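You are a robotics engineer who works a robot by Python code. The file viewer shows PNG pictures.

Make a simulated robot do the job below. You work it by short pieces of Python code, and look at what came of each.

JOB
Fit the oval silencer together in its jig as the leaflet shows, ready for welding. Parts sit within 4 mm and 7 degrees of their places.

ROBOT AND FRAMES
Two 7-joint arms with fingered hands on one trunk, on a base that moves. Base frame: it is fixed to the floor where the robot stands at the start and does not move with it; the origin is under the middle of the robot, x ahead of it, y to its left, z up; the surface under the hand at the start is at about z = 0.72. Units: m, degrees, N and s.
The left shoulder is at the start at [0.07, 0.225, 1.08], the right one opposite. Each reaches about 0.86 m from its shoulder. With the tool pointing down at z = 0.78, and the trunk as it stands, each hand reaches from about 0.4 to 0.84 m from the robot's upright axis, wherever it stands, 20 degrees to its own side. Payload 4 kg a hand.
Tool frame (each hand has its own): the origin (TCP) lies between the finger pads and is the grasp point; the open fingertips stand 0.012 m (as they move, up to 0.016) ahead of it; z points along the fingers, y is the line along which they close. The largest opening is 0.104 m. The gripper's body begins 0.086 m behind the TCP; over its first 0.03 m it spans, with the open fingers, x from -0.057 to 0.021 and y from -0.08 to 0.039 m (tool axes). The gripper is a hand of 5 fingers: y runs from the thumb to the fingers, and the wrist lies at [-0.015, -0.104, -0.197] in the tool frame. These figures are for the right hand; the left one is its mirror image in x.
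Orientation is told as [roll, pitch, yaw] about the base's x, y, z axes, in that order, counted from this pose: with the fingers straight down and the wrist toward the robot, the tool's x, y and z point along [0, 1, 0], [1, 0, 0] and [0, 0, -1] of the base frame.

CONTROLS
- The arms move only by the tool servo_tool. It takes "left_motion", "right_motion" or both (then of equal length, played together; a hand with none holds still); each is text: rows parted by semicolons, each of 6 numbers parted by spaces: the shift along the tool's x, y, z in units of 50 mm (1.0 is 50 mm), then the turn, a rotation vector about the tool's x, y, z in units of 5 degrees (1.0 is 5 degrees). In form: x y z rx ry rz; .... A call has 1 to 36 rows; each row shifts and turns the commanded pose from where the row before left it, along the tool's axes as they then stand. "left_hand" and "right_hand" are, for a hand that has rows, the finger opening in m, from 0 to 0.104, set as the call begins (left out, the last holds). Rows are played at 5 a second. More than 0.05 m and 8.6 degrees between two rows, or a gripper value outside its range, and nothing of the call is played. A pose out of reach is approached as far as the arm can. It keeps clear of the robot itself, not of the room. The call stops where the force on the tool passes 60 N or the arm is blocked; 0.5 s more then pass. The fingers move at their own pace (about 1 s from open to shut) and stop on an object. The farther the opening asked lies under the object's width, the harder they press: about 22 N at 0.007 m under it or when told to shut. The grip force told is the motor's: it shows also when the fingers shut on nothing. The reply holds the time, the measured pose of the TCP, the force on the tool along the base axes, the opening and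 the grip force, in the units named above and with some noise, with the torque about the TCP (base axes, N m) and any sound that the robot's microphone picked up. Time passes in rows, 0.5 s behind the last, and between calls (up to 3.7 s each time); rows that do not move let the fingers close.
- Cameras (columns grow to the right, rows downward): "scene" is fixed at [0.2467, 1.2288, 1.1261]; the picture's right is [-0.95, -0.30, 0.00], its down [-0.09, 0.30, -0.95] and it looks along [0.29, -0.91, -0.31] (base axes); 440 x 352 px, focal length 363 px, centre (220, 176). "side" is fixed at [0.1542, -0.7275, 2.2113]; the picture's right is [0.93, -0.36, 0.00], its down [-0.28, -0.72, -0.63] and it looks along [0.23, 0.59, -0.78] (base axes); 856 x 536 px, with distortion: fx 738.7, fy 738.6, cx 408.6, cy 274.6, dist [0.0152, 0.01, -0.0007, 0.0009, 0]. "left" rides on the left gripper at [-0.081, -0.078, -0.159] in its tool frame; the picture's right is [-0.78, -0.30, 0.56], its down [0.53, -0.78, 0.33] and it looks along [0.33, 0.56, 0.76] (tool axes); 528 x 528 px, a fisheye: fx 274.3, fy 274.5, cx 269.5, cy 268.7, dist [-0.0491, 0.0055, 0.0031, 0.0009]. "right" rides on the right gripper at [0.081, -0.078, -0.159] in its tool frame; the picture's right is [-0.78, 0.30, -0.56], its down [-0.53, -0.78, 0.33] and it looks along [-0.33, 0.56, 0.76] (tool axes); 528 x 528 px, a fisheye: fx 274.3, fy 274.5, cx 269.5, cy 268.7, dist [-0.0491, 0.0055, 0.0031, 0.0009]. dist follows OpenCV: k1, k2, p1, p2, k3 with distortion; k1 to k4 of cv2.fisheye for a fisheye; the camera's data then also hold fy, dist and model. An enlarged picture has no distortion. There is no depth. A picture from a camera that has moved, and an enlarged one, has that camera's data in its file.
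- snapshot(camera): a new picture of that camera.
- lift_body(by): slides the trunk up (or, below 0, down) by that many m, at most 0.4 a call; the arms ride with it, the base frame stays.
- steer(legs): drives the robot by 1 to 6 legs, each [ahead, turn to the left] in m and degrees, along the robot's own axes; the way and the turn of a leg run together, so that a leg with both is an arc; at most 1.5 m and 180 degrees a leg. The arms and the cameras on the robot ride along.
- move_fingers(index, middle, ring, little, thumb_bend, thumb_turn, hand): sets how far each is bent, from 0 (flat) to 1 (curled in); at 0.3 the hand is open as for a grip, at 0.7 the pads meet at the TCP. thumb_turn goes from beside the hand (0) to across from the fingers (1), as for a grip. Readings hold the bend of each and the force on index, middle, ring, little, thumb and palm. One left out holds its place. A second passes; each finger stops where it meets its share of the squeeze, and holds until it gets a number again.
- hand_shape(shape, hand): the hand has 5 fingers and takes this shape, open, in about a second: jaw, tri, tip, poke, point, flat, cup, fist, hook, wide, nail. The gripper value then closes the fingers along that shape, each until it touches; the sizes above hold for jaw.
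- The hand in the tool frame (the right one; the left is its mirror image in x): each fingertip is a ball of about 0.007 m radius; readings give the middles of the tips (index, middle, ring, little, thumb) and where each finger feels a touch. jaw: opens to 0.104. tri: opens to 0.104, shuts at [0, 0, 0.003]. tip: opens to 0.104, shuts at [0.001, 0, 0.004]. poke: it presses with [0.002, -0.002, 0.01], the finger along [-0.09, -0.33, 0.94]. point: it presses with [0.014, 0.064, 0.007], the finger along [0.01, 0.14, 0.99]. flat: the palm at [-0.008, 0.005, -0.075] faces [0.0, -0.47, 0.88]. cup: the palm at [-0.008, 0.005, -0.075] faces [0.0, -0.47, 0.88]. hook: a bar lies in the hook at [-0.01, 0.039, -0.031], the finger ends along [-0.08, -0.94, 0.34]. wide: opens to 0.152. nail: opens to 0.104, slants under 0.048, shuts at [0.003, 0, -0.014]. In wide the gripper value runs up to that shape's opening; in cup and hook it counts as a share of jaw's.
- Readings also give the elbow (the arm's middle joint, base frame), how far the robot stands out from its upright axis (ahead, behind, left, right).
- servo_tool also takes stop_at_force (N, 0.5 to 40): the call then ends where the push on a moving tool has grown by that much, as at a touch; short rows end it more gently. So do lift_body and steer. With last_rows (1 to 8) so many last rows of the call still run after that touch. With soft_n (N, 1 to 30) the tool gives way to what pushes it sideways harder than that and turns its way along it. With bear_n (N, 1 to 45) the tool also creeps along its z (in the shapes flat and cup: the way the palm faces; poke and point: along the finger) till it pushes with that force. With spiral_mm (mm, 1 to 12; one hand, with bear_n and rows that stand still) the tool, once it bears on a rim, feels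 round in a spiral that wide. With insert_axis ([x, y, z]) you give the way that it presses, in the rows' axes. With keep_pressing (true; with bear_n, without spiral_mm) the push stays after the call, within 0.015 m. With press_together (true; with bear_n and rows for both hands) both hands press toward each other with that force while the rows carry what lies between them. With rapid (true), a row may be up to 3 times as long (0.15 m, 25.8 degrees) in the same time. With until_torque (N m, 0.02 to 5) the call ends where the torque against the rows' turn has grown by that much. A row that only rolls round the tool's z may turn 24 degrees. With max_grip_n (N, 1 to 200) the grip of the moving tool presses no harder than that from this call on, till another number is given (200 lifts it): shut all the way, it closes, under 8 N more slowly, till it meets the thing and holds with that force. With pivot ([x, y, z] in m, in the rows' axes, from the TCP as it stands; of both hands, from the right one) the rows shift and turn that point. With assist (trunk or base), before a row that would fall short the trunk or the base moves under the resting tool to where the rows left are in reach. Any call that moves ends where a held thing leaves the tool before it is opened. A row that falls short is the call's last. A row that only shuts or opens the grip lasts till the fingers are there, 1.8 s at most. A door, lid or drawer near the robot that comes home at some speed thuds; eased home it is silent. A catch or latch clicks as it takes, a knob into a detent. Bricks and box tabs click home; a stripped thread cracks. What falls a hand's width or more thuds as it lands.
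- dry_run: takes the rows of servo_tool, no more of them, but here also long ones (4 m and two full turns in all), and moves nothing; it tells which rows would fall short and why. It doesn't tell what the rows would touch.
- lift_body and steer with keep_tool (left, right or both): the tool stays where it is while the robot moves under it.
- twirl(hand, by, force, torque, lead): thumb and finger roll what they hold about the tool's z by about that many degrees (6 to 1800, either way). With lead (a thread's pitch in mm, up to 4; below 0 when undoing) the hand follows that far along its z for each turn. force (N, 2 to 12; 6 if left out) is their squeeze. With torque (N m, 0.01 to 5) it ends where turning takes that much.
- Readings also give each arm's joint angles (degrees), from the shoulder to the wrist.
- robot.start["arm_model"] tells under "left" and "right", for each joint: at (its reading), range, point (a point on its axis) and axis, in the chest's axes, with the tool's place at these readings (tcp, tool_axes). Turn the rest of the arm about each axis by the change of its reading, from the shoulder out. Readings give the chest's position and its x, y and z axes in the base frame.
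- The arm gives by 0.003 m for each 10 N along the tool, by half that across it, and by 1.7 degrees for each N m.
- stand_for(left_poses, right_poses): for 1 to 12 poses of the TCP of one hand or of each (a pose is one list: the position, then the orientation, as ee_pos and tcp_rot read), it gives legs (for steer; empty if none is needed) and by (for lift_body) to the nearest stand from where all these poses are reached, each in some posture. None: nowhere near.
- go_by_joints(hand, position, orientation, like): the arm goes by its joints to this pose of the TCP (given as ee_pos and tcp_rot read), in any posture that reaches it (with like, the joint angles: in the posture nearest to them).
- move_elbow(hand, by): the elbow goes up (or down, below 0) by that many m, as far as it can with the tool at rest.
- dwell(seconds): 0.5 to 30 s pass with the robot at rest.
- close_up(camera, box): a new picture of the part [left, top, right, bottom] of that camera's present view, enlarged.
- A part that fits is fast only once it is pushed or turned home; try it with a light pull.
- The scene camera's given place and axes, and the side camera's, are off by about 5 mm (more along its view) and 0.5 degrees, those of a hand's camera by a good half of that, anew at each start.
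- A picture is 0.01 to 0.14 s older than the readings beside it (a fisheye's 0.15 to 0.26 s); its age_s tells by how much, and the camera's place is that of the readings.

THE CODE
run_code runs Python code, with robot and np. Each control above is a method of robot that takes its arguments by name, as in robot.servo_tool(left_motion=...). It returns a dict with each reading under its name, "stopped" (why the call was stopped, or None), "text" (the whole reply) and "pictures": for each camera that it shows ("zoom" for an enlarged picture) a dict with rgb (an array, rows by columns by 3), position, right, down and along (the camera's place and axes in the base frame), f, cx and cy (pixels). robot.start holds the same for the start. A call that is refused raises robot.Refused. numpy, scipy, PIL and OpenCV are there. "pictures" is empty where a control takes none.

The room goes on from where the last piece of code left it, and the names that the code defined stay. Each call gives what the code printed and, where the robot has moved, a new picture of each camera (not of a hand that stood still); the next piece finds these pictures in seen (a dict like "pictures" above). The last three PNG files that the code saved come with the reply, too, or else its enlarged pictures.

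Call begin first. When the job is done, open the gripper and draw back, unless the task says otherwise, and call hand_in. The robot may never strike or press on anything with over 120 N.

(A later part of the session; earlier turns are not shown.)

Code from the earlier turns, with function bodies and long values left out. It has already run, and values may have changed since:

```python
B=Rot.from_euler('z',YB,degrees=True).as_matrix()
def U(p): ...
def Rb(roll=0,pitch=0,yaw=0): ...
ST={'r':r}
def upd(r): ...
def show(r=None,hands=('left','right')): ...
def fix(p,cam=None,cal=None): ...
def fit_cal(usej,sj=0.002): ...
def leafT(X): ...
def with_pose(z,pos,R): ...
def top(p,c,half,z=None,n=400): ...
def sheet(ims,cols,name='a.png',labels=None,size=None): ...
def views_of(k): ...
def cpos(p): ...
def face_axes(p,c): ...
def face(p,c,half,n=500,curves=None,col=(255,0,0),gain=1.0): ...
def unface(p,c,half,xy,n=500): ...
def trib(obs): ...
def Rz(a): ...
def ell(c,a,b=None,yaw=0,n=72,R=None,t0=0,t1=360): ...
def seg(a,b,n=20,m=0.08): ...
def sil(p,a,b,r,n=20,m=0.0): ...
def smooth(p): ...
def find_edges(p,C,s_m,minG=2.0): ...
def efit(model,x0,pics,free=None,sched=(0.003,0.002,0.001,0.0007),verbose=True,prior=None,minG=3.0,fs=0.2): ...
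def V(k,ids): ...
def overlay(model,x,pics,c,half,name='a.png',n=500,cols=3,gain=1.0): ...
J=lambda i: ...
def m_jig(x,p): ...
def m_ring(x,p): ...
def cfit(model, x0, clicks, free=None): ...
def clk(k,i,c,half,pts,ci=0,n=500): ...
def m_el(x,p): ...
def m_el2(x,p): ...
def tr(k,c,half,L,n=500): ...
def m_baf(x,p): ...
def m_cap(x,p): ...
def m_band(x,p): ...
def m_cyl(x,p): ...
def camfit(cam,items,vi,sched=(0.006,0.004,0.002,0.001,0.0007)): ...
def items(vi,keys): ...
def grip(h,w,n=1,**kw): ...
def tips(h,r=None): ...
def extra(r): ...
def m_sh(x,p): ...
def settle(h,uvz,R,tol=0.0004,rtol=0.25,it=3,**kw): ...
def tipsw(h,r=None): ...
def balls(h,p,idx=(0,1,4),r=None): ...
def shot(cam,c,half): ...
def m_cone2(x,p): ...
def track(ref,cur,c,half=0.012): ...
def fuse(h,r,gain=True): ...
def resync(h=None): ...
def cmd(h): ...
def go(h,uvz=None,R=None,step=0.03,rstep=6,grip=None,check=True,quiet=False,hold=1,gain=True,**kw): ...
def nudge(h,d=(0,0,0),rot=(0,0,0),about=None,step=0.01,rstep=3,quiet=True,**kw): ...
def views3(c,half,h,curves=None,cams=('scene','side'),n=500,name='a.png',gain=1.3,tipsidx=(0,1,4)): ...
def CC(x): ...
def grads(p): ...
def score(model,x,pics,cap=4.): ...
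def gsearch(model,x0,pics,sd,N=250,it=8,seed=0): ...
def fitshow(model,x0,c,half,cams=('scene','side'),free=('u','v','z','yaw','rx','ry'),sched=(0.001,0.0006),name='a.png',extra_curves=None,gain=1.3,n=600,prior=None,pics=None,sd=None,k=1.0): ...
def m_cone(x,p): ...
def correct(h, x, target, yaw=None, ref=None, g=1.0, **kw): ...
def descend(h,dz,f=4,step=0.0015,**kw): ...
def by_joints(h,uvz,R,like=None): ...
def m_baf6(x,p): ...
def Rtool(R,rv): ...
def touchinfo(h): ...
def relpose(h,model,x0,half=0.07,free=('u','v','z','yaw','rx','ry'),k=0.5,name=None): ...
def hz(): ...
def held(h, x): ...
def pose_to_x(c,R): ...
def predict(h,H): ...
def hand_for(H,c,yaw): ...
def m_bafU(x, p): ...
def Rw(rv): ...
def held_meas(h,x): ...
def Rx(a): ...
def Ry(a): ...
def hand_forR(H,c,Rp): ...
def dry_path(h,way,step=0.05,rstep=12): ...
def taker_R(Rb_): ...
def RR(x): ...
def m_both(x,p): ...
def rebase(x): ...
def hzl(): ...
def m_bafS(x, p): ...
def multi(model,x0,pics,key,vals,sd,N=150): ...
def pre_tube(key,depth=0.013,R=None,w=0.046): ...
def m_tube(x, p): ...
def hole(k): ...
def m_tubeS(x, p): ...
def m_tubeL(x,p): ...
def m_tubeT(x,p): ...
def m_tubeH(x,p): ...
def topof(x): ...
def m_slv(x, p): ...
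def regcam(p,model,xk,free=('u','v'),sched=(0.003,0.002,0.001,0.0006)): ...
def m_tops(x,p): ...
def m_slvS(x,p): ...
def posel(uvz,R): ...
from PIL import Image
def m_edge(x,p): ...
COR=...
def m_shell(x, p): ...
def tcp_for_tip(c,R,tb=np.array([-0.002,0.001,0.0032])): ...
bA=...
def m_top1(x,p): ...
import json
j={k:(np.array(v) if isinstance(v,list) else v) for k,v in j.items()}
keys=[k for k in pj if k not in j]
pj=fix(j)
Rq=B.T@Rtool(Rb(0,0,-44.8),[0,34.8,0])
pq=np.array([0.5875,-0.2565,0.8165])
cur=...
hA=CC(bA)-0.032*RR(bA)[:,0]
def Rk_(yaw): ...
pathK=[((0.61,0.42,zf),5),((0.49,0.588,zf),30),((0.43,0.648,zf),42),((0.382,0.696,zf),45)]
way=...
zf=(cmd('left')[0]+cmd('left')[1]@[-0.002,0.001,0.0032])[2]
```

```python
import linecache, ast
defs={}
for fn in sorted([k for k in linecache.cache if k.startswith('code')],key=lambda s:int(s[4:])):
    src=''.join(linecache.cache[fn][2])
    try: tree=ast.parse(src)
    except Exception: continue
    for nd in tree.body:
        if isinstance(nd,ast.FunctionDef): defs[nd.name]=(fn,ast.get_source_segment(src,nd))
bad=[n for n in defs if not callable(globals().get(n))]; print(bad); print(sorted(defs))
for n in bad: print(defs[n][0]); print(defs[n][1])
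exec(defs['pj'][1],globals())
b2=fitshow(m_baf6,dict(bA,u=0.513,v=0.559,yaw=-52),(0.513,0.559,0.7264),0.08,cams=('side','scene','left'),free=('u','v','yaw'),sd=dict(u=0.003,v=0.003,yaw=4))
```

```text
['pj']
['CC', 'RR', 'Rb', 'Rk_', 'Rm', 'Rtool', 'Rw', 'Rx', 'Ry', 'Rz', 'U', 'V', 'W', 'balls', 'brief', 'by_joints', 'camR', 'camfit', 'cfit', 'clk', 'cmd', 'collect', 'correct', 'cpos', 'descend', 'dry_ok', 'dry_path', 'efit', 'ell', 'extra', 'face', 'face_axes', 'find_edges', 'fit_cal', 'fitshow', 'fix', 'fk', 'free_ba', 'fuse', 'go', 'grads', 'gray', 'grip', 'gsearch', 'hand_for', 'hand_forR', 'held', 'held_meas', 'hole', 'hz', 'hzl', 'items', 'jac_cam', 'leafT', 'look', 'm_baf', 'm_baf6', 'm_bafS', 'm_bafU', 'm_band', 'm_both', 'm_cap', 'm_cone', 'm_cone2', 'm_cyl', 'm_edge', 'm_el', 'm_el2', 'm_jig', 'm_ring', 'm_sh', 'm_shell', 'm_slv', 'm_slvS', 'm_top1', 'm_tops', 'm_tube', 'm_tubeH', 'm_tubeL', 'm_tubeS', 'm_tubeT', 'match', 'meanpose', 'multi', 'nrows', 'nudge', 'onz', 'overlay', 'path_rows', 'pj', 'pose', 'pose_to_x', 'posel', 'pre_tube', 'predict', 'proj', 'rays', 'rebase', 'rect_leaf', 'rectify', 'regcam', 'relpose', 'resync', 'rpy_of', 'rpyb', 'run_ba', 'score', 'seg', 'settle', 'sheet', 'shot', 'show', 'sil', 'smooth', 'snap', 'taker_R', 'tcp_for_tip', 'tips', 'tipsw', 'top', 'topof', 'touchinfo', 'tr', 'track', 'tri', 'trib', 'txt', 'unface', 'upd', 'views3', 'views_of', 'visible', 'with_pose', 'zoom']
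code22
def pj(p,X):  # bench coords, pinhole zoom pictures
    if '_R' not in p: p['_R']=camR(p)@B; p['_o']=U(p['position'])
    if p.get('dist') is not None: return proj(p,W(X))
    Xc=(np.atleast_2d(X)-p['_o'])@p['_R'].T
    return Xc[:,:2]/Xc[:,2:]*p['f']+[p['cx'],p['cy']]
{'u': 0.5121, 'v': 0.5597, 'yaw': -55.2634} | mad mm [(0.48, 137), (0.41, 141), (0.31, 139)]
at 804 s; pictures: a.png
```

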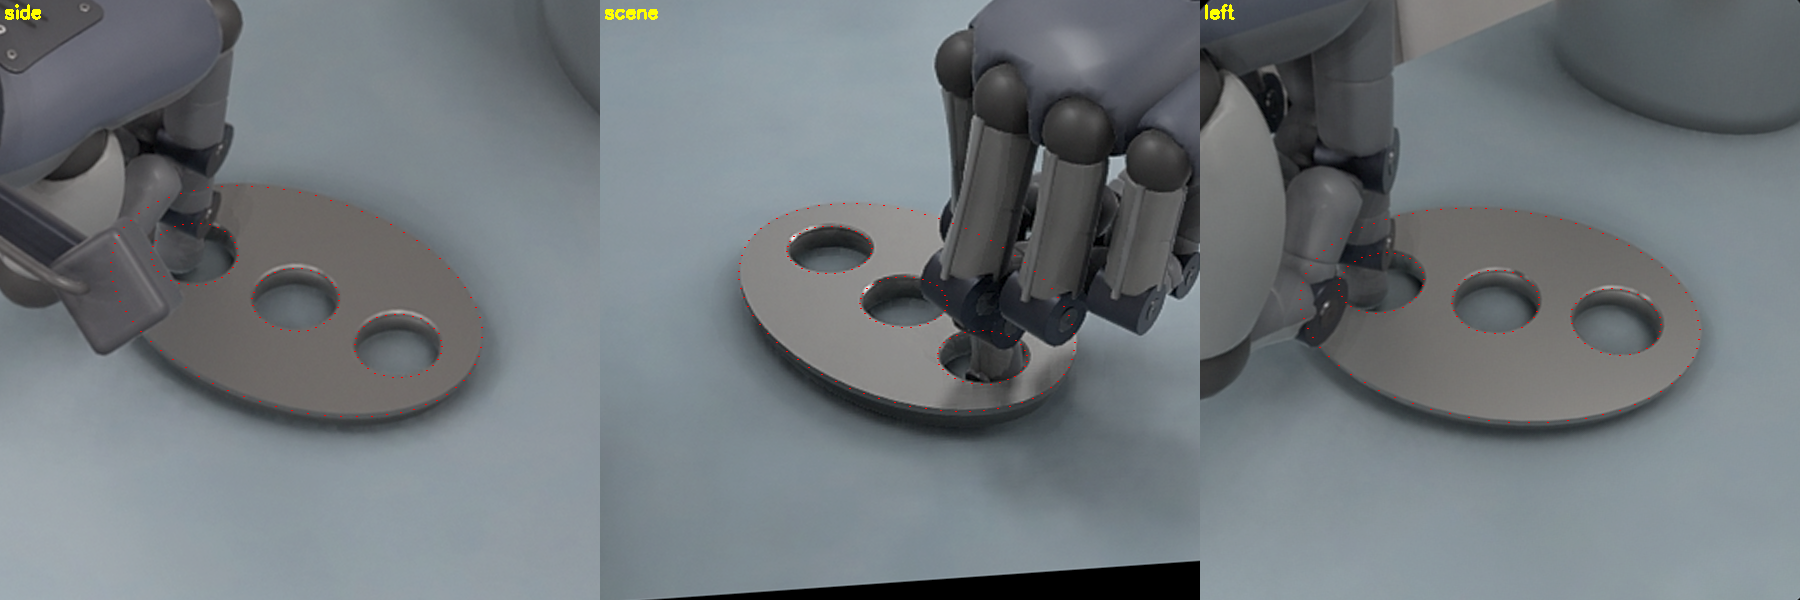

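```python
r=go('left',tcp_for_tip((0.42,0.658,zf),Rk_(35)),Rk_(35),step=0.004,rstep=2,hold=2,stop_at_force=4,gain=False)
def m_edge2(x,p):
    c=CC(x);R=Rz(x['yaw']); a,b_=x['e0'],x['e1']
    return [seg(c+R@[a,0,0],c+R@[b_,0,0],40),seg(c+R@[0,-a,0],c+R@[0,-b_,0],40)]
c0=np.array([0.446,0.632,0.7264])
pl=shot('left',c0,0.15); ps=shot('scene',c0,0.10)
b3=fitshow(m_baf6,dict(b2,u=c0[0],v=c0[1],yaw=-48),c0,0.11,pics=[pl,ps],free=('u','v','yaw'),sd=dict(u=0.002,v=0.002,yaw=3),extra_curves=lambda p:m_edge2(dict(COR,e0=0,e1=0.2),p),n=800)
d=CC(b3)-CC(COR); print('diag',(d[0]-d[1])/2**.5,'lateral',(d[0]+d[1])/2**.5)
```

```text
t 809.9 stopped: None
  left uvz [0.4173 0.6591 0.7304] rpy [ -0.2 -15.1  35. ] F [ 0.  -0.4  0.5] T [0.01 0.03 0.01] w 0.0 g 0.0 ff [0.3, 0.0, 0.1, 0.0, 0.1, 0.0]
     q [32.1, 83.1, -100.5, 123.8, -22.6, -71.5, 134.0] el [0.194 0.773 1.124]
{'u': 0.4403, 'v': 0.629, 'yaw': -45.4422} | mad mm [(0.36, 145), (0.51, 76)]
diag 0.08016497994662124 lateral -0.006281930005251829
at 810 s; pictures: scene, left, side, a.png
```

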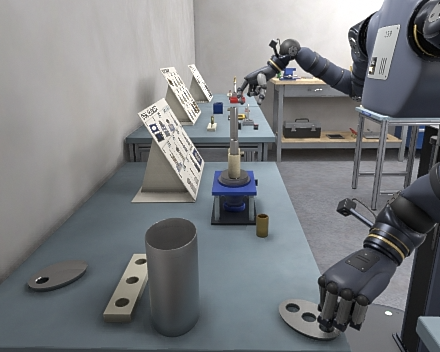

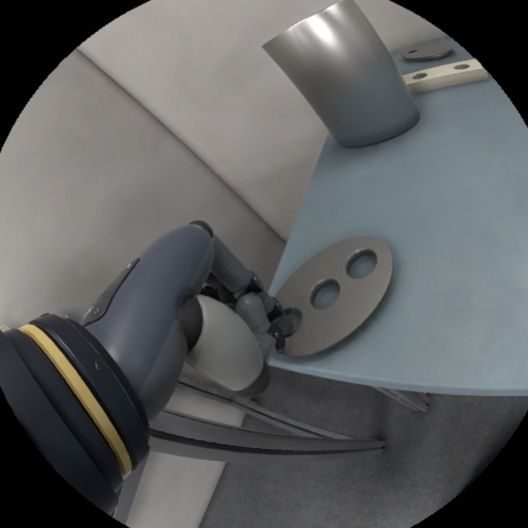

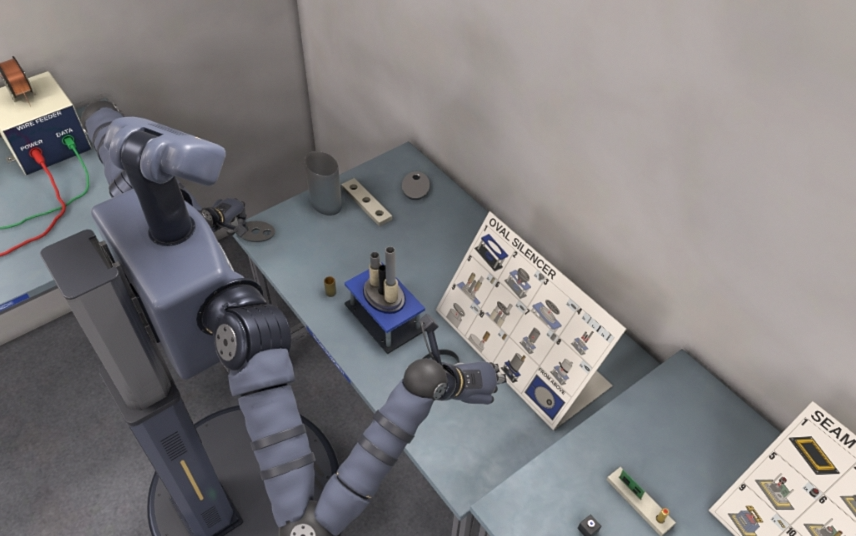

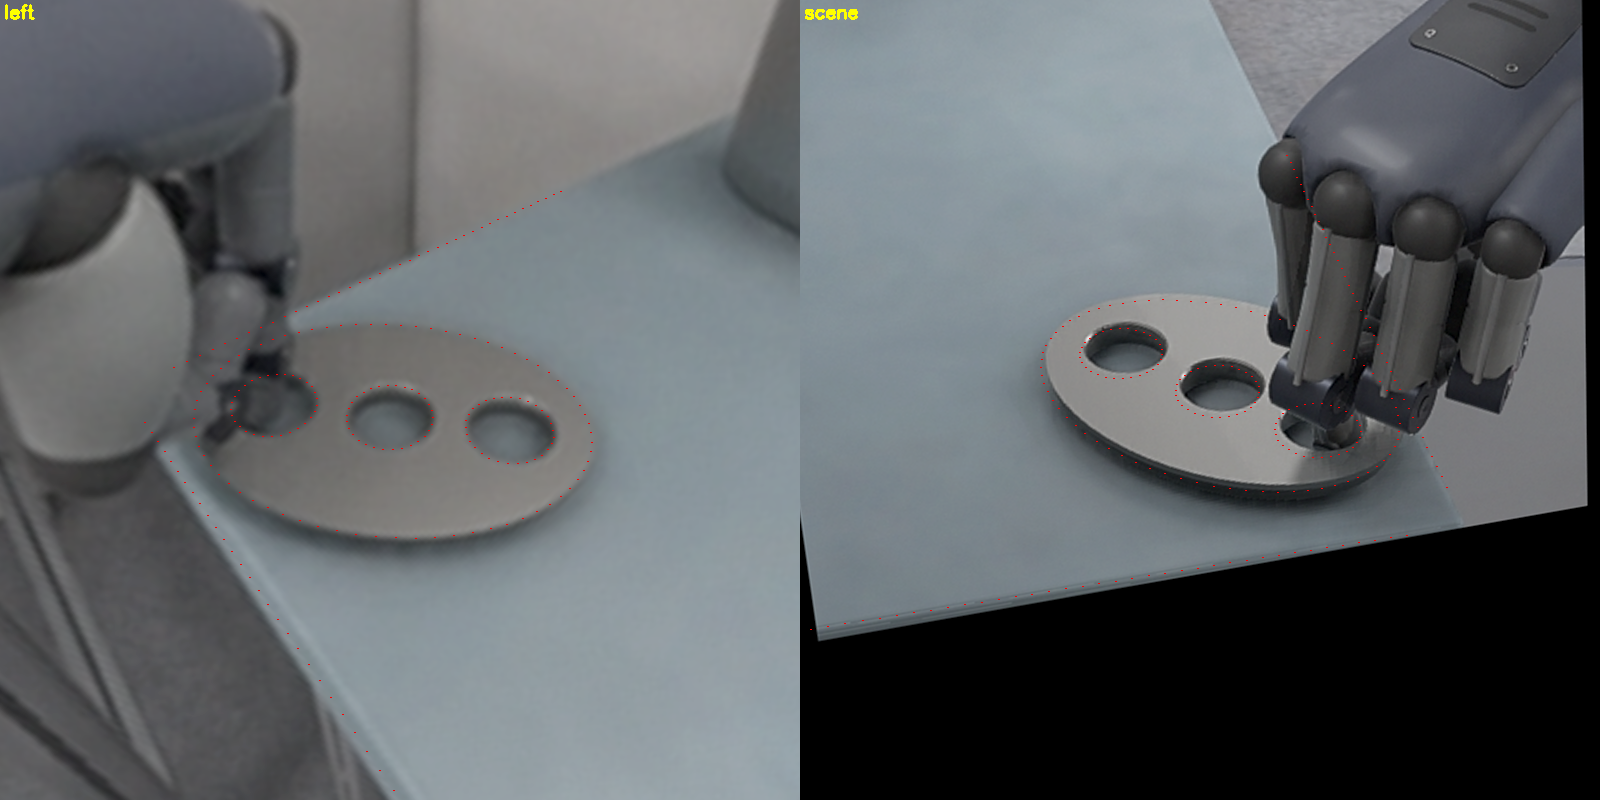

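```python
eo=np.array([-1,1,0])/2**.5; el_=np.array([1,1,0])/2**.5
nudge('left',eo*0.016+el_*0.010,step=0.003,hold=0,stop_at_force=4)
r=nudge('left',eo*0.019,step=0.003,hold=3,stop_at_force=4); show(r,('left',))
def meas_corner(b0,name='a.png',cams=('left','scene')):
    c0=CC(b0); out=[]
    pics=[shot(c_,c0+[0.02,-0.02,0],0.12) for c_ in cams]
    ims=[]
    for p in pics:
        bb=gsearch(m_baf6,b0,[p],dict(u=0.002,v=0.002,yaw=2.5)); bb=efit(m_baf6,bb,[p],free=['u','v','yaw'],sched=(0.001,0.0006))
        d=CC(bb)-CC(COR); print(p['vi'],'diag %.1f lateral %.1f'%(-d@eo*1000,d@el_*1000)); out.append(bb)
        ims.append(face(p,c0,0.09,700,m_baf6(bb,p)+m_edge2(dict(COR,e0=0,e1=0.2),p),gain=1.3))
    sheet(ims,len(ims),name,list(cams)); ST['pics']=pics
    return out
c0=CC(b3)+eo*0.035+el_*0.005
bs=meas_corner(dict(b3,u=c0[0],v=c0[1],yaw=-50))
```

```text
t 813.9 stopped: None
  left uvz [0.4019 0.6918 0.7284] rpy [ -0.3 -15.2  35. ] F [0.1 0.  0.4] T [ 0.01 -0.    0.  ] w 0.0 g 0.0 ff [1.1, 0.0, 0.0, 0.0, 0.0, 0.1]
     q [30.1, 87.6, -101.2, 121.7, -26.7, -66.4, 138.6] el [0.18  0.776 1.148]
{'u': 0.4236, 'v': 0.6645, 'yaw': -57.783} | mad mm [(0.43, 143)]
left diag 43.2 lateral 6.9
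{'u': 0.422, 'v': 0.6614, 'yaw': -56.2216} | mad mm [(0.14, 126)]
scene diag 44.3 lateral 3.6
at 814 s; pictures: scene, left, side, a.png
```

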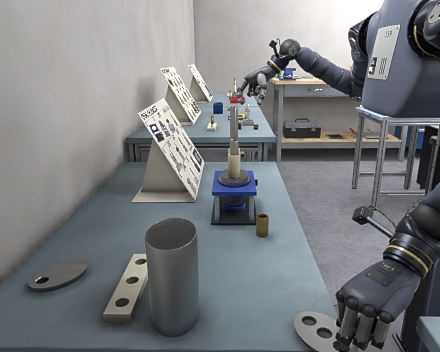

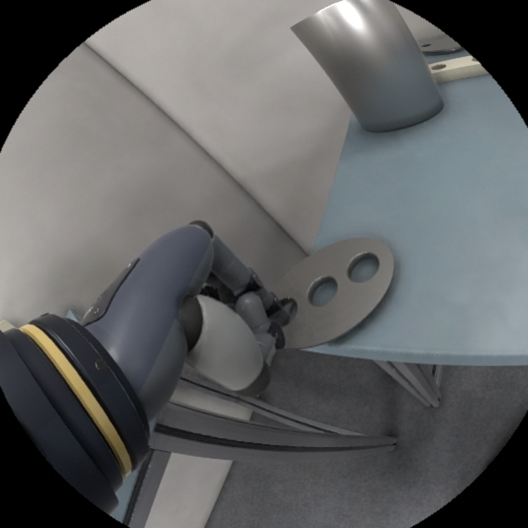

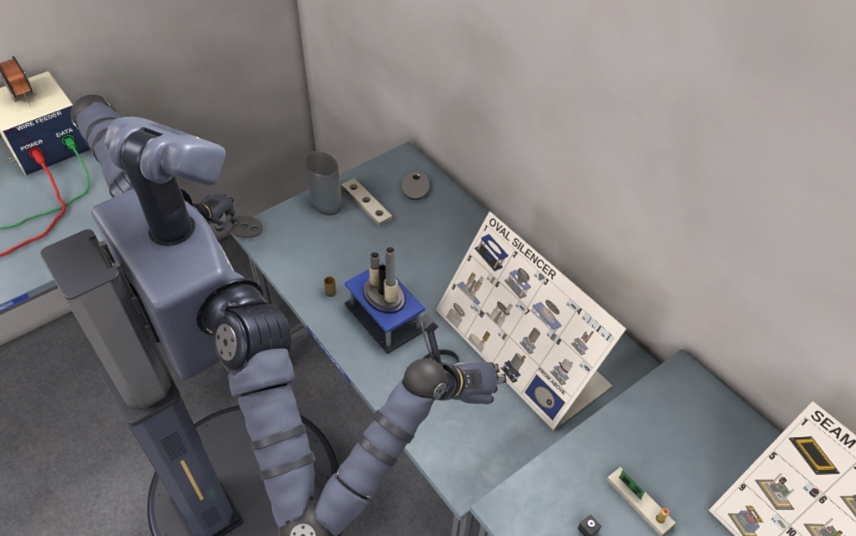

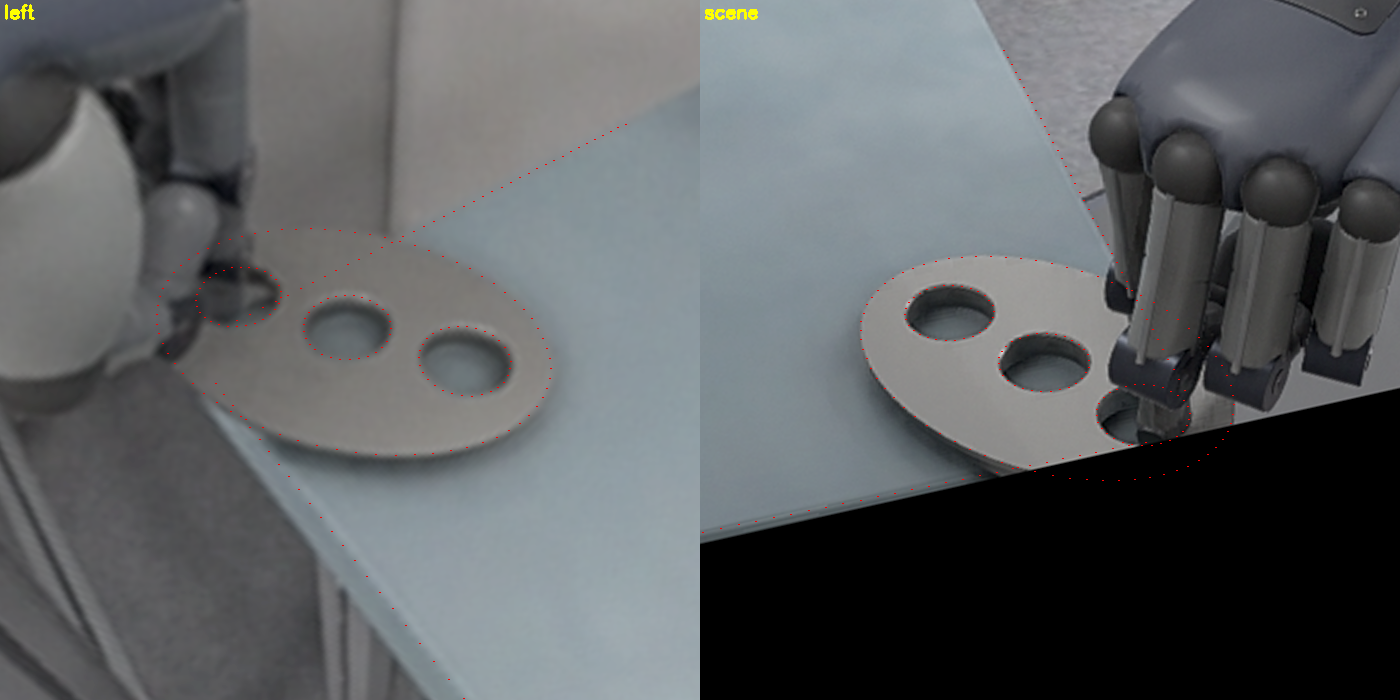

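```python
r=nudge('left',eo*0.0155-el_*0.005,step=0.002,hold=3,stop_at_force=3); show(r,('left',))
c0=CC(bs[1])+eo*0.0155-el_*0.001
bs=meas_corner(dict(bs[1],u=c0[0],v=c0[1],yaw=-53))
```

```text
t 816.5 stopped: None
  left uvz [0.3873 0.6991 0.7298] rpy [ -0.3 -15.1  35. ] F [ 0.4 -0.1  0.2] T [ 0.03 -0.03 -0.01] w 0.0 g 0.0 ff [0.3, 0.0, 0.0, 0.0, 0.0, 0.0]
     q [28.6, 89.2, -102.2, 121.8, -29.2, -66.0, 141.1] el [0.176 0.773 1.156]
{'u': 0.4134, 'v': 0.6739, 'yaw': -50.6832} | mad mm [(0.4, 143)]
left diag 29.4 lateral 6.4
{'u': 0.4108, 'v': 0.6709, 'yaw': -50.1738} | mad mm [(0.14, 113)]
scene diag 29.6 lateral 2.4
at 817 s; pictures: scene, left, side, a.png
```

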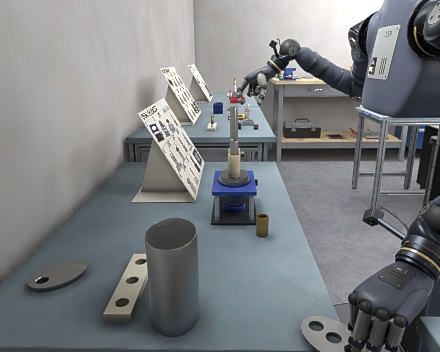

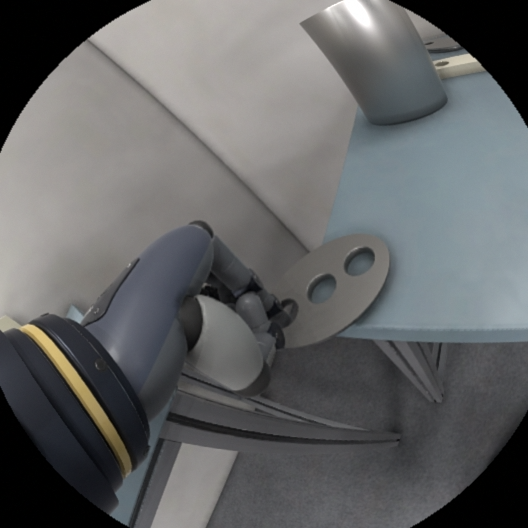

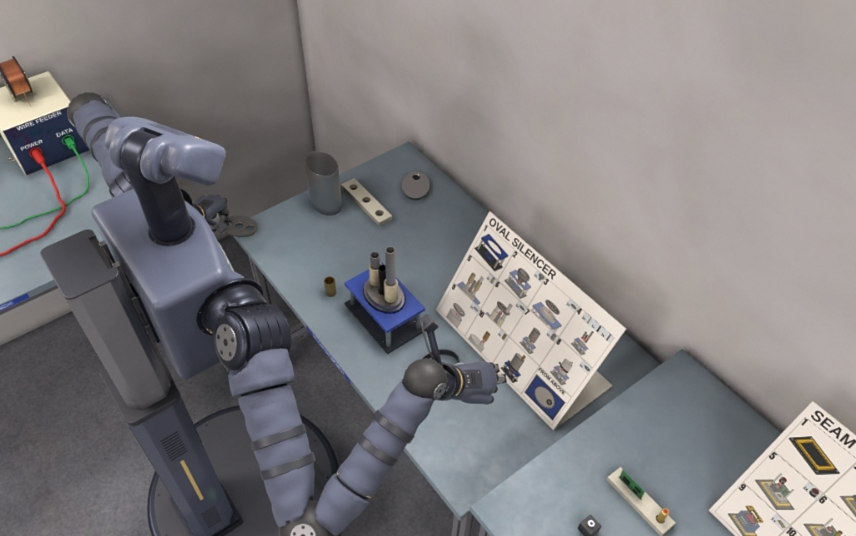

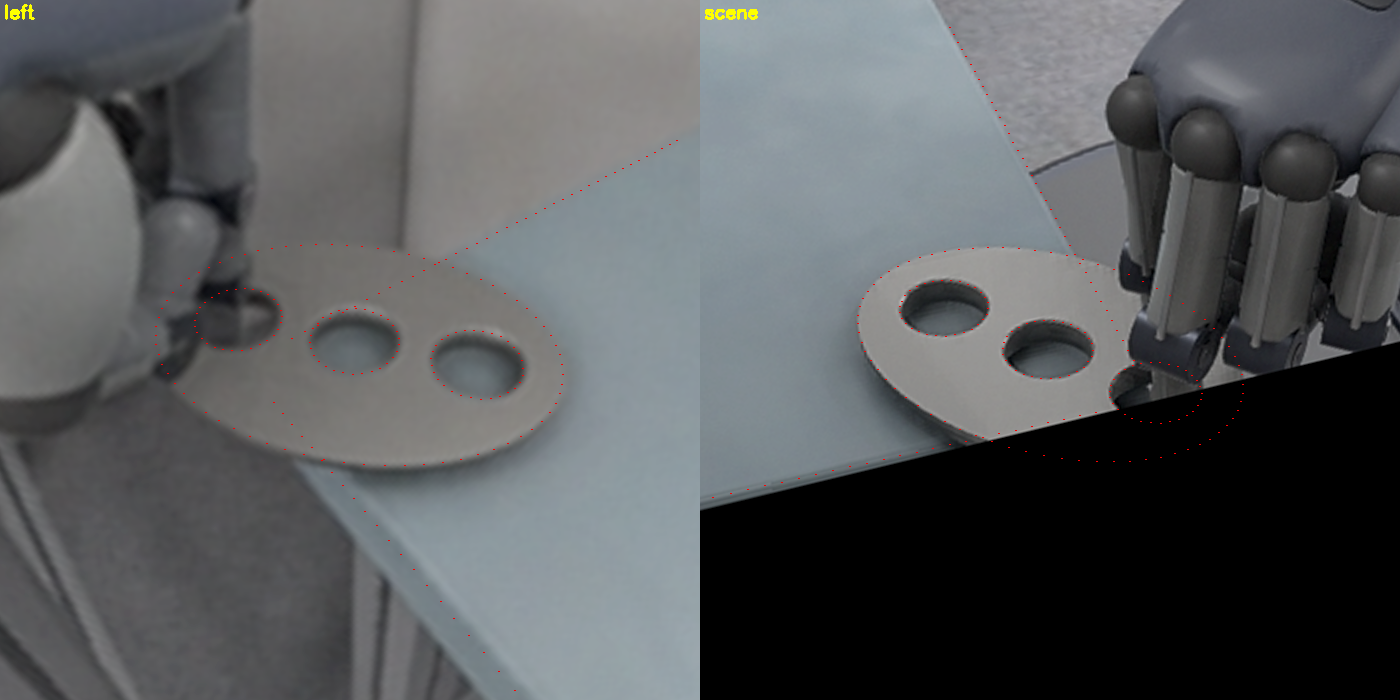

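```python
nudge('left',-eo*0.003,step=0.002,hold=1)
nudge('left',(0,0,0.016),step=0.003,hold=0)
nudge('left',(0,0,0.03),step=0.01,hold=0)
r=go('left',(0.43,0.66,0.84),Rb(0,0,40),step=0.015)
r=upd(robot.hand_shape(shape='jaw',hand='left')); extra(r)
def tipmean(h,n=6):
    out=[]
    for i in range(n):
        r=upd(robot.dwell(seconds=0.5)); out.append(tips(h).copy())
    return np.mean(out,0)*1000
for w in (0.09,0.073):
    grip('left',w,5); print(w,ST['r']['left_grip_width']); print(np.round(tipmean('left',3),1))
pics=[shot(c_,(0.42,0.665,0.74),0.09) for c_ in('side','scene','left')]
b4=fitshow(m_baf6,bs[1],CC(bs[1]),0.07,pics=pics[:2],free=('u','v','z','yaw'),k=0.5,extra_curves=lambda p:m_edge2(dict(COR,e0=0,e1=0.2),p))
print(efit(m_baf6,b4,pics[2:],free=['u','v','yaw'],sched=(0.003,0.002,0.001)))
```

```text
t 821.3 stopped: None
  left uvz [0.4321 0.6601 0.8409] rpy [-0.1 -0.1 40.1] F [-0.6 -0.4 -0.6] T [-0.   -0.01 -0.01] w 0.0 g 0.0 ff [0.0, 0.1, 0.0, 0.1, 0.1, 0.1]
     q [43.7, 100.5, -82.8, 137.0, 22.3, -62.3, 106.2] el [0.143 0.773 1.202]
0.09 0.0906
[[ -5.5  51.6   4.5]
 [ 11.3  51.8   4.1]
 [ 26.9  53.3   1.6]
 [ 42.5  48.7 -14.3]
 [ -0.4 -53.5   3.4]]
0.073 0.0732
[[ -6.   44.7   4.4]
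 [ 10.6  43.7   3.5]
 [ 26.6  43.6   0.1]
 [ 42.   46.4 -13.9]
 [  0.  -43.4   2.4]]
{'u': 0.4111, 'v': 0.6719, 'z': 0.7271, 'yaw': -50.3348} | mad mm [(0.37, 131), (0.14, 125)]
{'u': 0.4121, 'v': 0.6725, 'yaw': -50.7702} | mad mm [(0.17, 143)]
{'u': np.float64(0.4120832517113862), 'v': np.float64(0.6725226298724318), 'z': np.float64(0.7271442789376431), 'yaw': np.float64(-50.770243376956124), 'a': np.float64(0.053434533642053604), 'b': np.float64(0.037463582330514875), 'r': np.float64(0.011165290118038572), 'pitch': np.float64(0.03202312516175766), 'rx': 0, 'ry': 0}
at 828 s; pictures: scene, left, side, a.png
```

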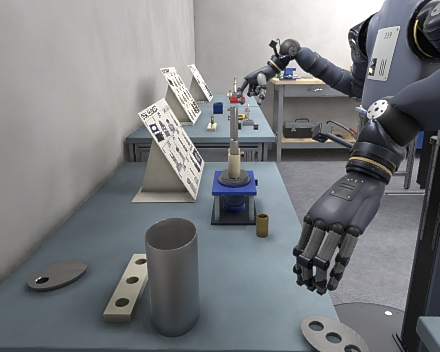

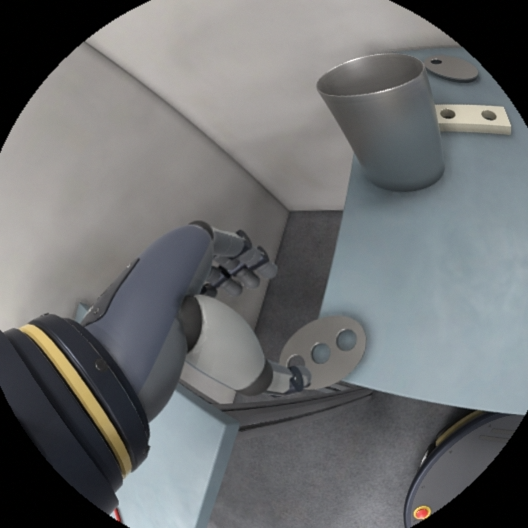

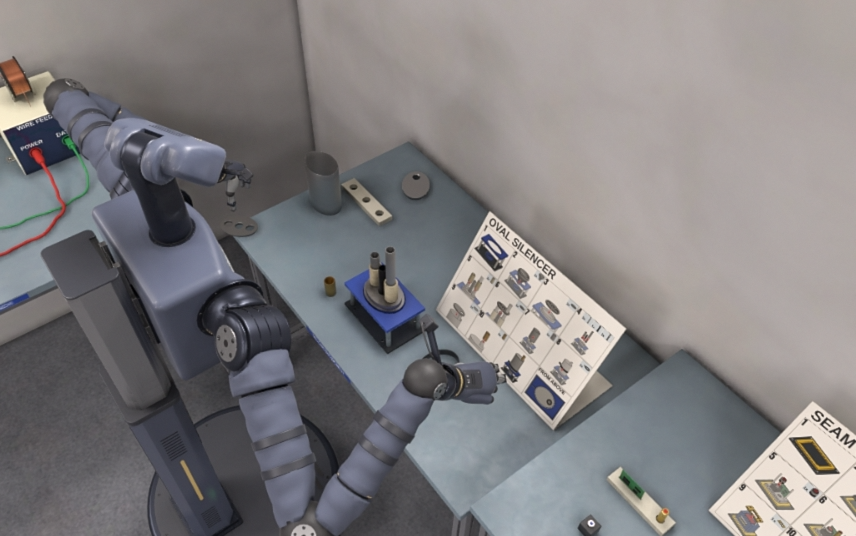

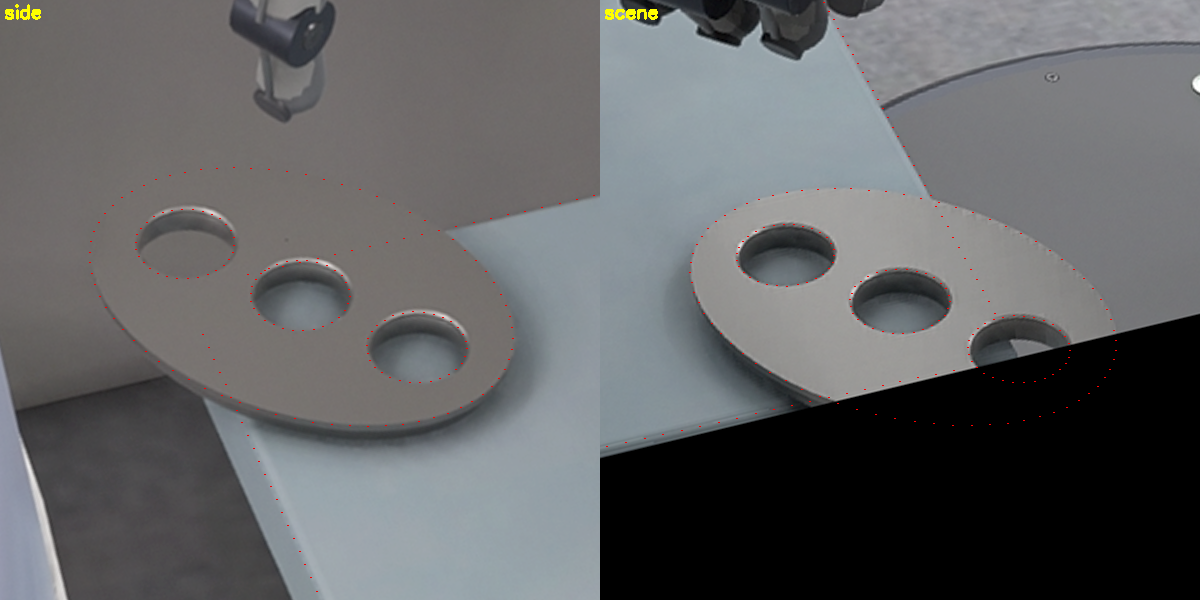

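```python
b4=dict(b4,u=0.4112,v=0.6718,z=0.7265,yaw=-50.4)
yh=b4['yaw']+90; Rg=Rtool(Rb(0,0,yh),[-1.2,0,0]); Rgb=B.T@Rg
cg=np.array([b4['u'],b4['v'],0.7268])+0.002*Rz(yh)[:,1]
grip('left',0.092,3)
print(dry_path('left',[(cg+[0,0,0.04],Rg),(cg,Rg)]))
go('left',cg+[0,0,0.04],Rg,step=0.012,quiet=True)
for i in range(3): r=go('left',cg+[0,0,0.015],Rg,step=0.006,hold=2,quiet=True) if i==0 else go('left',cg+[0,0,0.015],Rg,hold=1,quiet=True,check=False)
show(r,('left',))
T=tipsw('left'); print('tips rel',((T-CC(b4))@Rz(yh))*1000)
pics=views3(CC(b4),0.075,'left',lambda p:m_baf6(b4,p),('scene','side','left'),n=600,tipsidx=(0,1,2,4))
```

```text
(3, 'every row is in reach')
t 833.8 stopped: None
  left uvz [0.4102 0.6752 0.7413] rpy [ 0.1 -1.6 39.4] F [-0.2  0.1  0. ] T [-0.02  0.01  0.03] w 0.092 g 0.2 ff [0.0, 0.0, 0.0, 0.0, 0.0, 0.1]
     q [35.2, 91.0, -93.2, 125.7, 0.6, -58.2, 122.3] el [0.175 0.778 1.162]
tips rel [[ 54.1791  -3.2649  11.962 ]
 [ 54.8356  14.0327  12.1089]
 [ 55.0152  30.0274  14.8413]
 [ 53.0825  45.3039  32.2193]
 [-52.4887   3.9054  10.1941]]
at 834 s; pictures: scene, left, side, a.png
```

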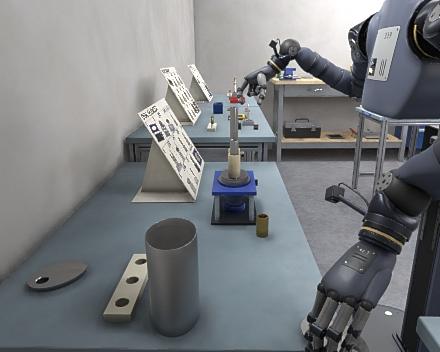

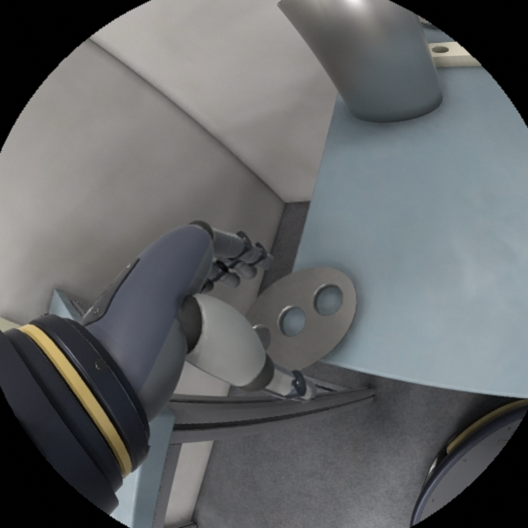

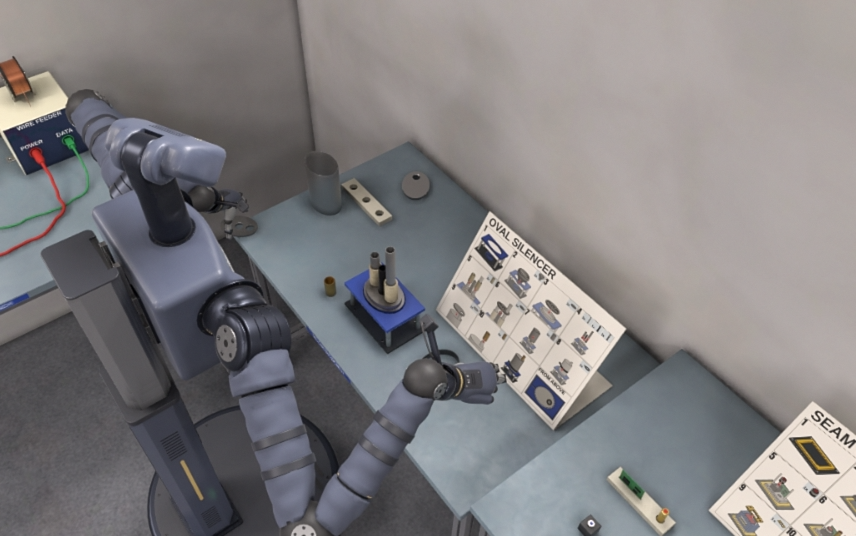

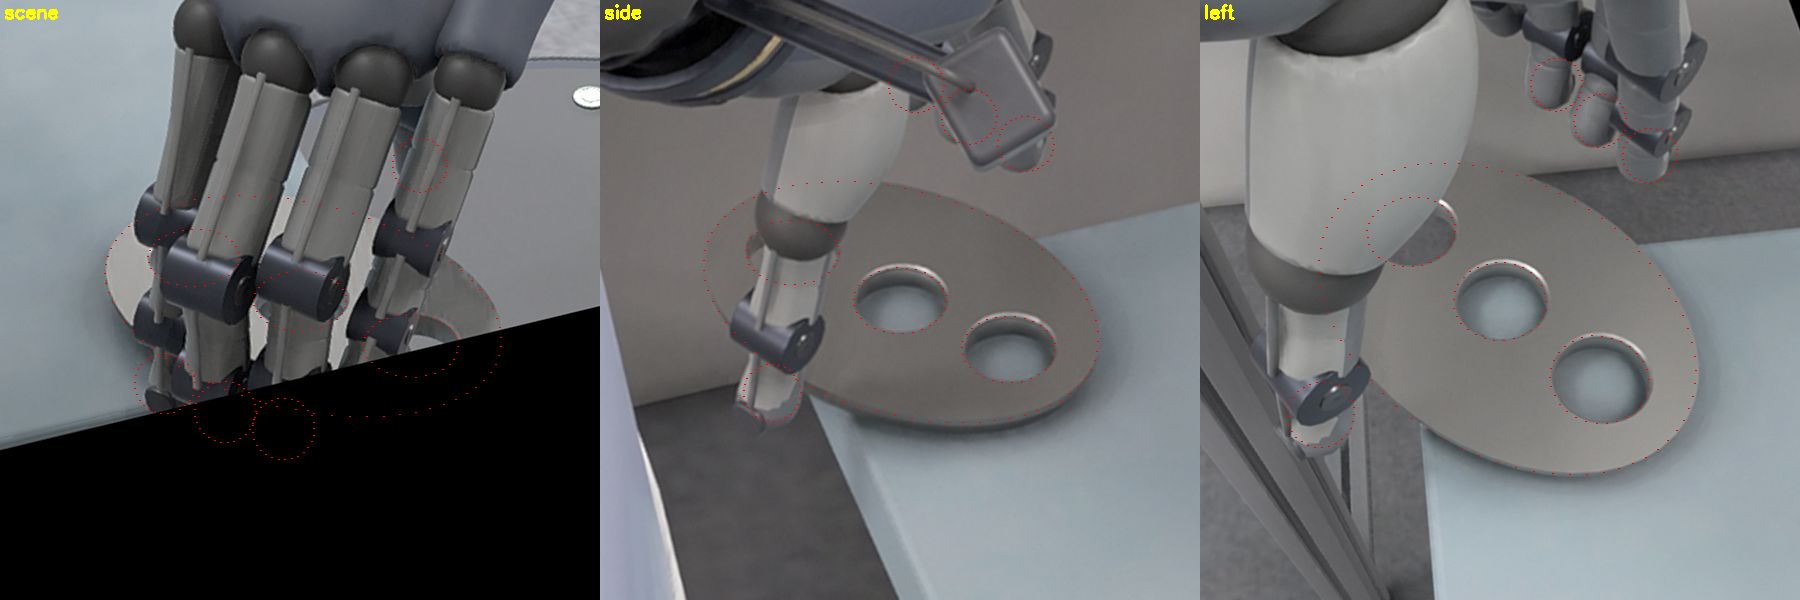

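```python
nudge('left',-0.001*Rz(yh)[:,1]-0.0007*Rz(yh)[:,0],hold=0)
r=nudge('left',(0,0,-0.0145),step=0.002,stop_at_force=1.5,hold=2); show(r,('left',))
assert not r['stopped']
grip('left',0.080,3,max_grip_n=2); r=grip('left',0.068,6,max_grip_n=2); show(r,('left',))
def touchmean(h,n=6,idx=(0,1,4),verbose=True):
    D={i:[] for i in range(5)}; Ts=[]; Fs=[]; Z=[]
    for k in range(n):
        r=upd(robot.dwell(seconds=0.5)); T=tips(h); Ts.append(T.copy()); tc=r.get(h+'_touch') or [None]*5; Fs.append(r[h+'_finger forces']); Z.append(U(r[h+'_ee_pos']))
        for i in range(5):
            if tc[i]: D[i].append(np.array(tc[i]))
    Tm=np.mean(Ts,0)
    for i in range(5):
        if D[i]: print('   finger',i,'tip',np.round(Tm[i]*1000,1),'touch',np.round(np.mean(D[i],0)*1000,1),'n',len(D[i]),'F %.1f'%np.mean(Fs,0)[i])
    print('   tcp',np.mean(Z,0))
touchmean('left',6)
pics=views3(CC(b4),0.075,'left',lambda p:m_baf6(b4,p),('scene','side','left'),n=600,tipsidx=(0,1,2,4))
```

```text
t 836.6 stopped: None
  left uvz [0.4101 0.673  0.7257] rpy [ 0.1 -1.6 39.4] F [ 0.3  0.3 -0.2] T [ 0.    0.01 -0.01] w 0.092 g 0.1 ff [0.0, 0.0, 0.0, 0.0, 0.0, 0.1]
     q [34.2, 88.7, -93.8, 123.6, -1.1, -58.4, 123.9] el [0.181 0.774 1.15 ]
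t 839.6 stopped: None
  left uvz [0.4102 0.673  0.7256] rpy [ 0.1 -1.6 39.4] F [0.  0.1 0.1] T [-0.02 -0.03  0.02] w 0.0713 g 2.1 ff [0.7, 0.7, 0.1, 0.1, 1.2, 0.0]
     q [34.2, 88.7, -93.8, 123.6, -1.1, -58.4, 123.9] el [0.181 0.774 1.15 ]
   finger 0 tip [-6.4 42.1  4.8] touch [-4.9 37.   2.3] n 6 F 0.6
   finger 1 tip [11.7 41.5  3.7] touch [10.1 35.8  1.9] n 6 F 0.7
   finger 4 tip [  0.6 -43.2   2.8] touch [ -1.2 -37.   -0.1] n 6 F 1.3
   tcp [0.4102 0.6729 0.7256]
at 843 s; pictures: scene, left, side, a.png
```

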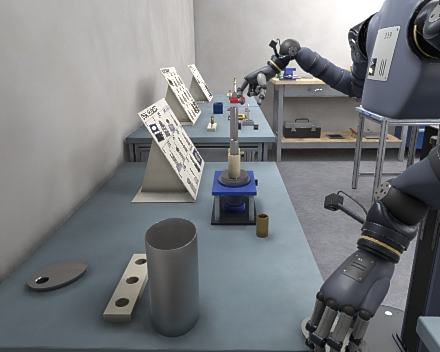

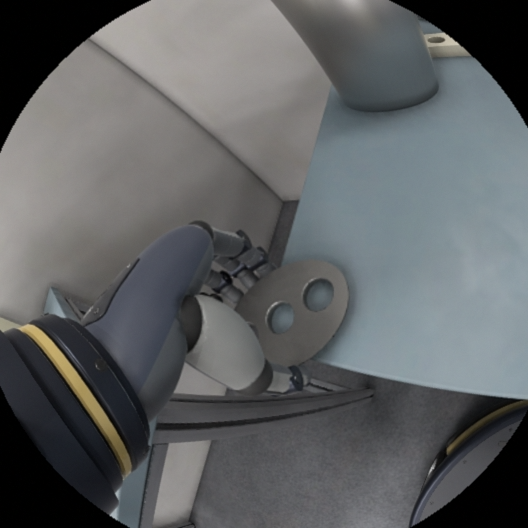

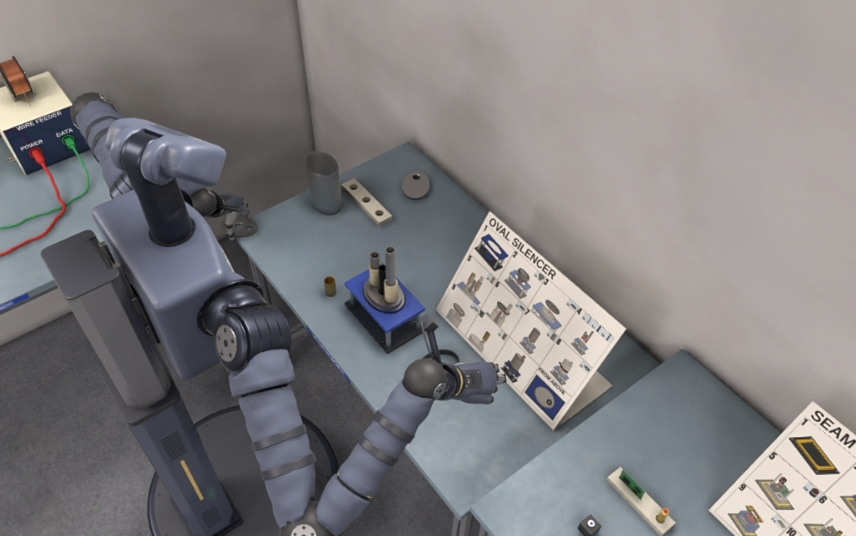

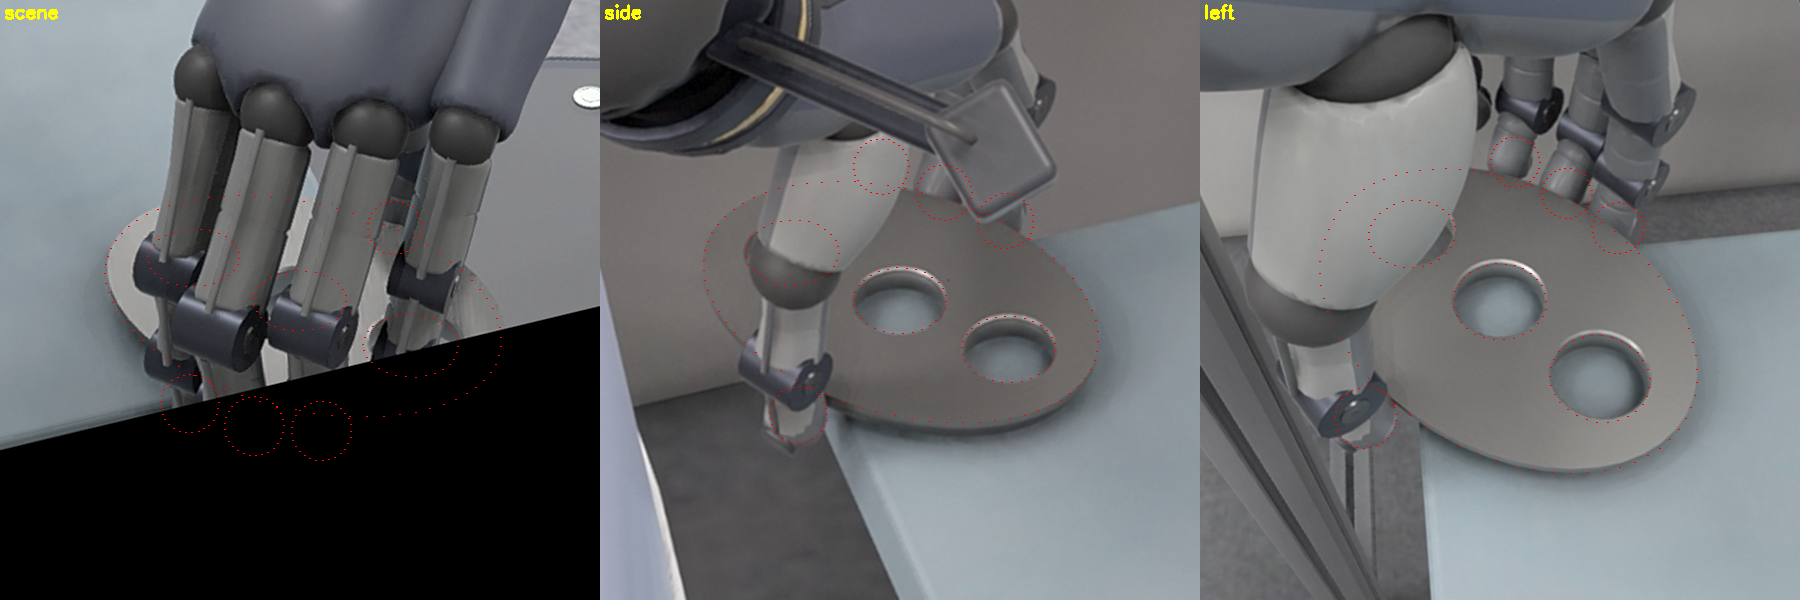

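```python
grip('left',0.081,3,max_grip_n=2)
nudge('left',(0,0,0.0023),step=0.002,hold=2)
r=grip('left',0.068,5,max_grip_n=2); touchmean('left',2)
r=grip('left',0.068,4,max_grip_n=12); show(r,('left',)); touchmean('left',1)
t_grip=ST['r']['clock']
r=nudge('left',(0,0,0.004),step=0.0015,hold=3); show(r,('left',)); touchmean('left',1)
x=fitshow(m_baf6,dict(b4,z=b4['z']+0.004),CC(b4),0.075,cams=('side','left'),free=('u','v','z','yaw','rx','ry'),k=0.4)
```

```text
finger 0 tip [-6.1 42.8  4. ] touch [-4.8 37.1  3.8] n 2 F 1.2
   finger 1 tip [11.1 43.6  4.5] touch [10.  35.7  3.2] n 2 F 0.6
   finger 4 tip [ -0.7 -42.8   2.8] touch [ -0.8 -36.7   2.4] n 2 F 1.8
   tcp [0.4108 0.6727 0.7293]
t 848.6 stopped: None
  left uvz [0.4108 0.6728 0.7292] rpy [ 0.1 -1.6 39.4] F [-0.   0.1  0.2] T [-0.01  0.    0.03] w 0.0676 g 1.2 ff [1.6, 1.1, 0.1, 0.0, 2.7, 0.1]
     q [34.3, 89.0, -93.7, 123.9, -0.9, -58.5, 123.7] el [0.185 0.774 1.152]
   finger 0 tip [-6.1 42.8  4. ] touch [-5.6 37.3  3.5] n 1 F 1.1
   finger 1 tip [10.3 42.   3.5] touch [ 9.3 35.4  4. ] n 1 F 0.7
   finger 4 tip [  0.1 -44.6   2.2] touch [ -2.  -37.4   1.4] n 1 F 2.0
   tcp [0.4108 0.6727 0.7293]
t 850.5 stopped: None
  left uvz [0.4101 0.6719 0.7338] rpy [ 0.1 -1.6 39.4] F [-0.4  0.2 -0.9] T [-0.01 -0.02  0.02] w 0.0673 g 0.5 ff [0.7, 0.6, 0.2, 0.0, 1.5, 0.0]
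     q [34.4, 89.5, -93.4, 124.5, -0.5, -58.4, 123.3] el [0.182 0.775 1.155]
   finger 0 tip [-6.1 42.8  4. ] touch [-5.9 37.2  4.2] n 1 F 0.7
   finger 1 tip [10.3 42.   3.5] touch [ 9.6 35.   3.3] n 1 F 0.7
   finger 4 tip [  0.5 -43.6   2.6] touch [ -1.9 -37.5   3.2] n 1 F 1.5
   tcp [0.41   0.6719 0.7337]
{'u': 0.4105, 'v': 0.6731, 'z': 0.7263, 'yaw': -50.718, 'rx': 2.2576, 'ry': 1.0855} | mad mm [(0.29, 107), (0.18, 109)]
at 851 s; pictures: scene, left, side, a.png
```

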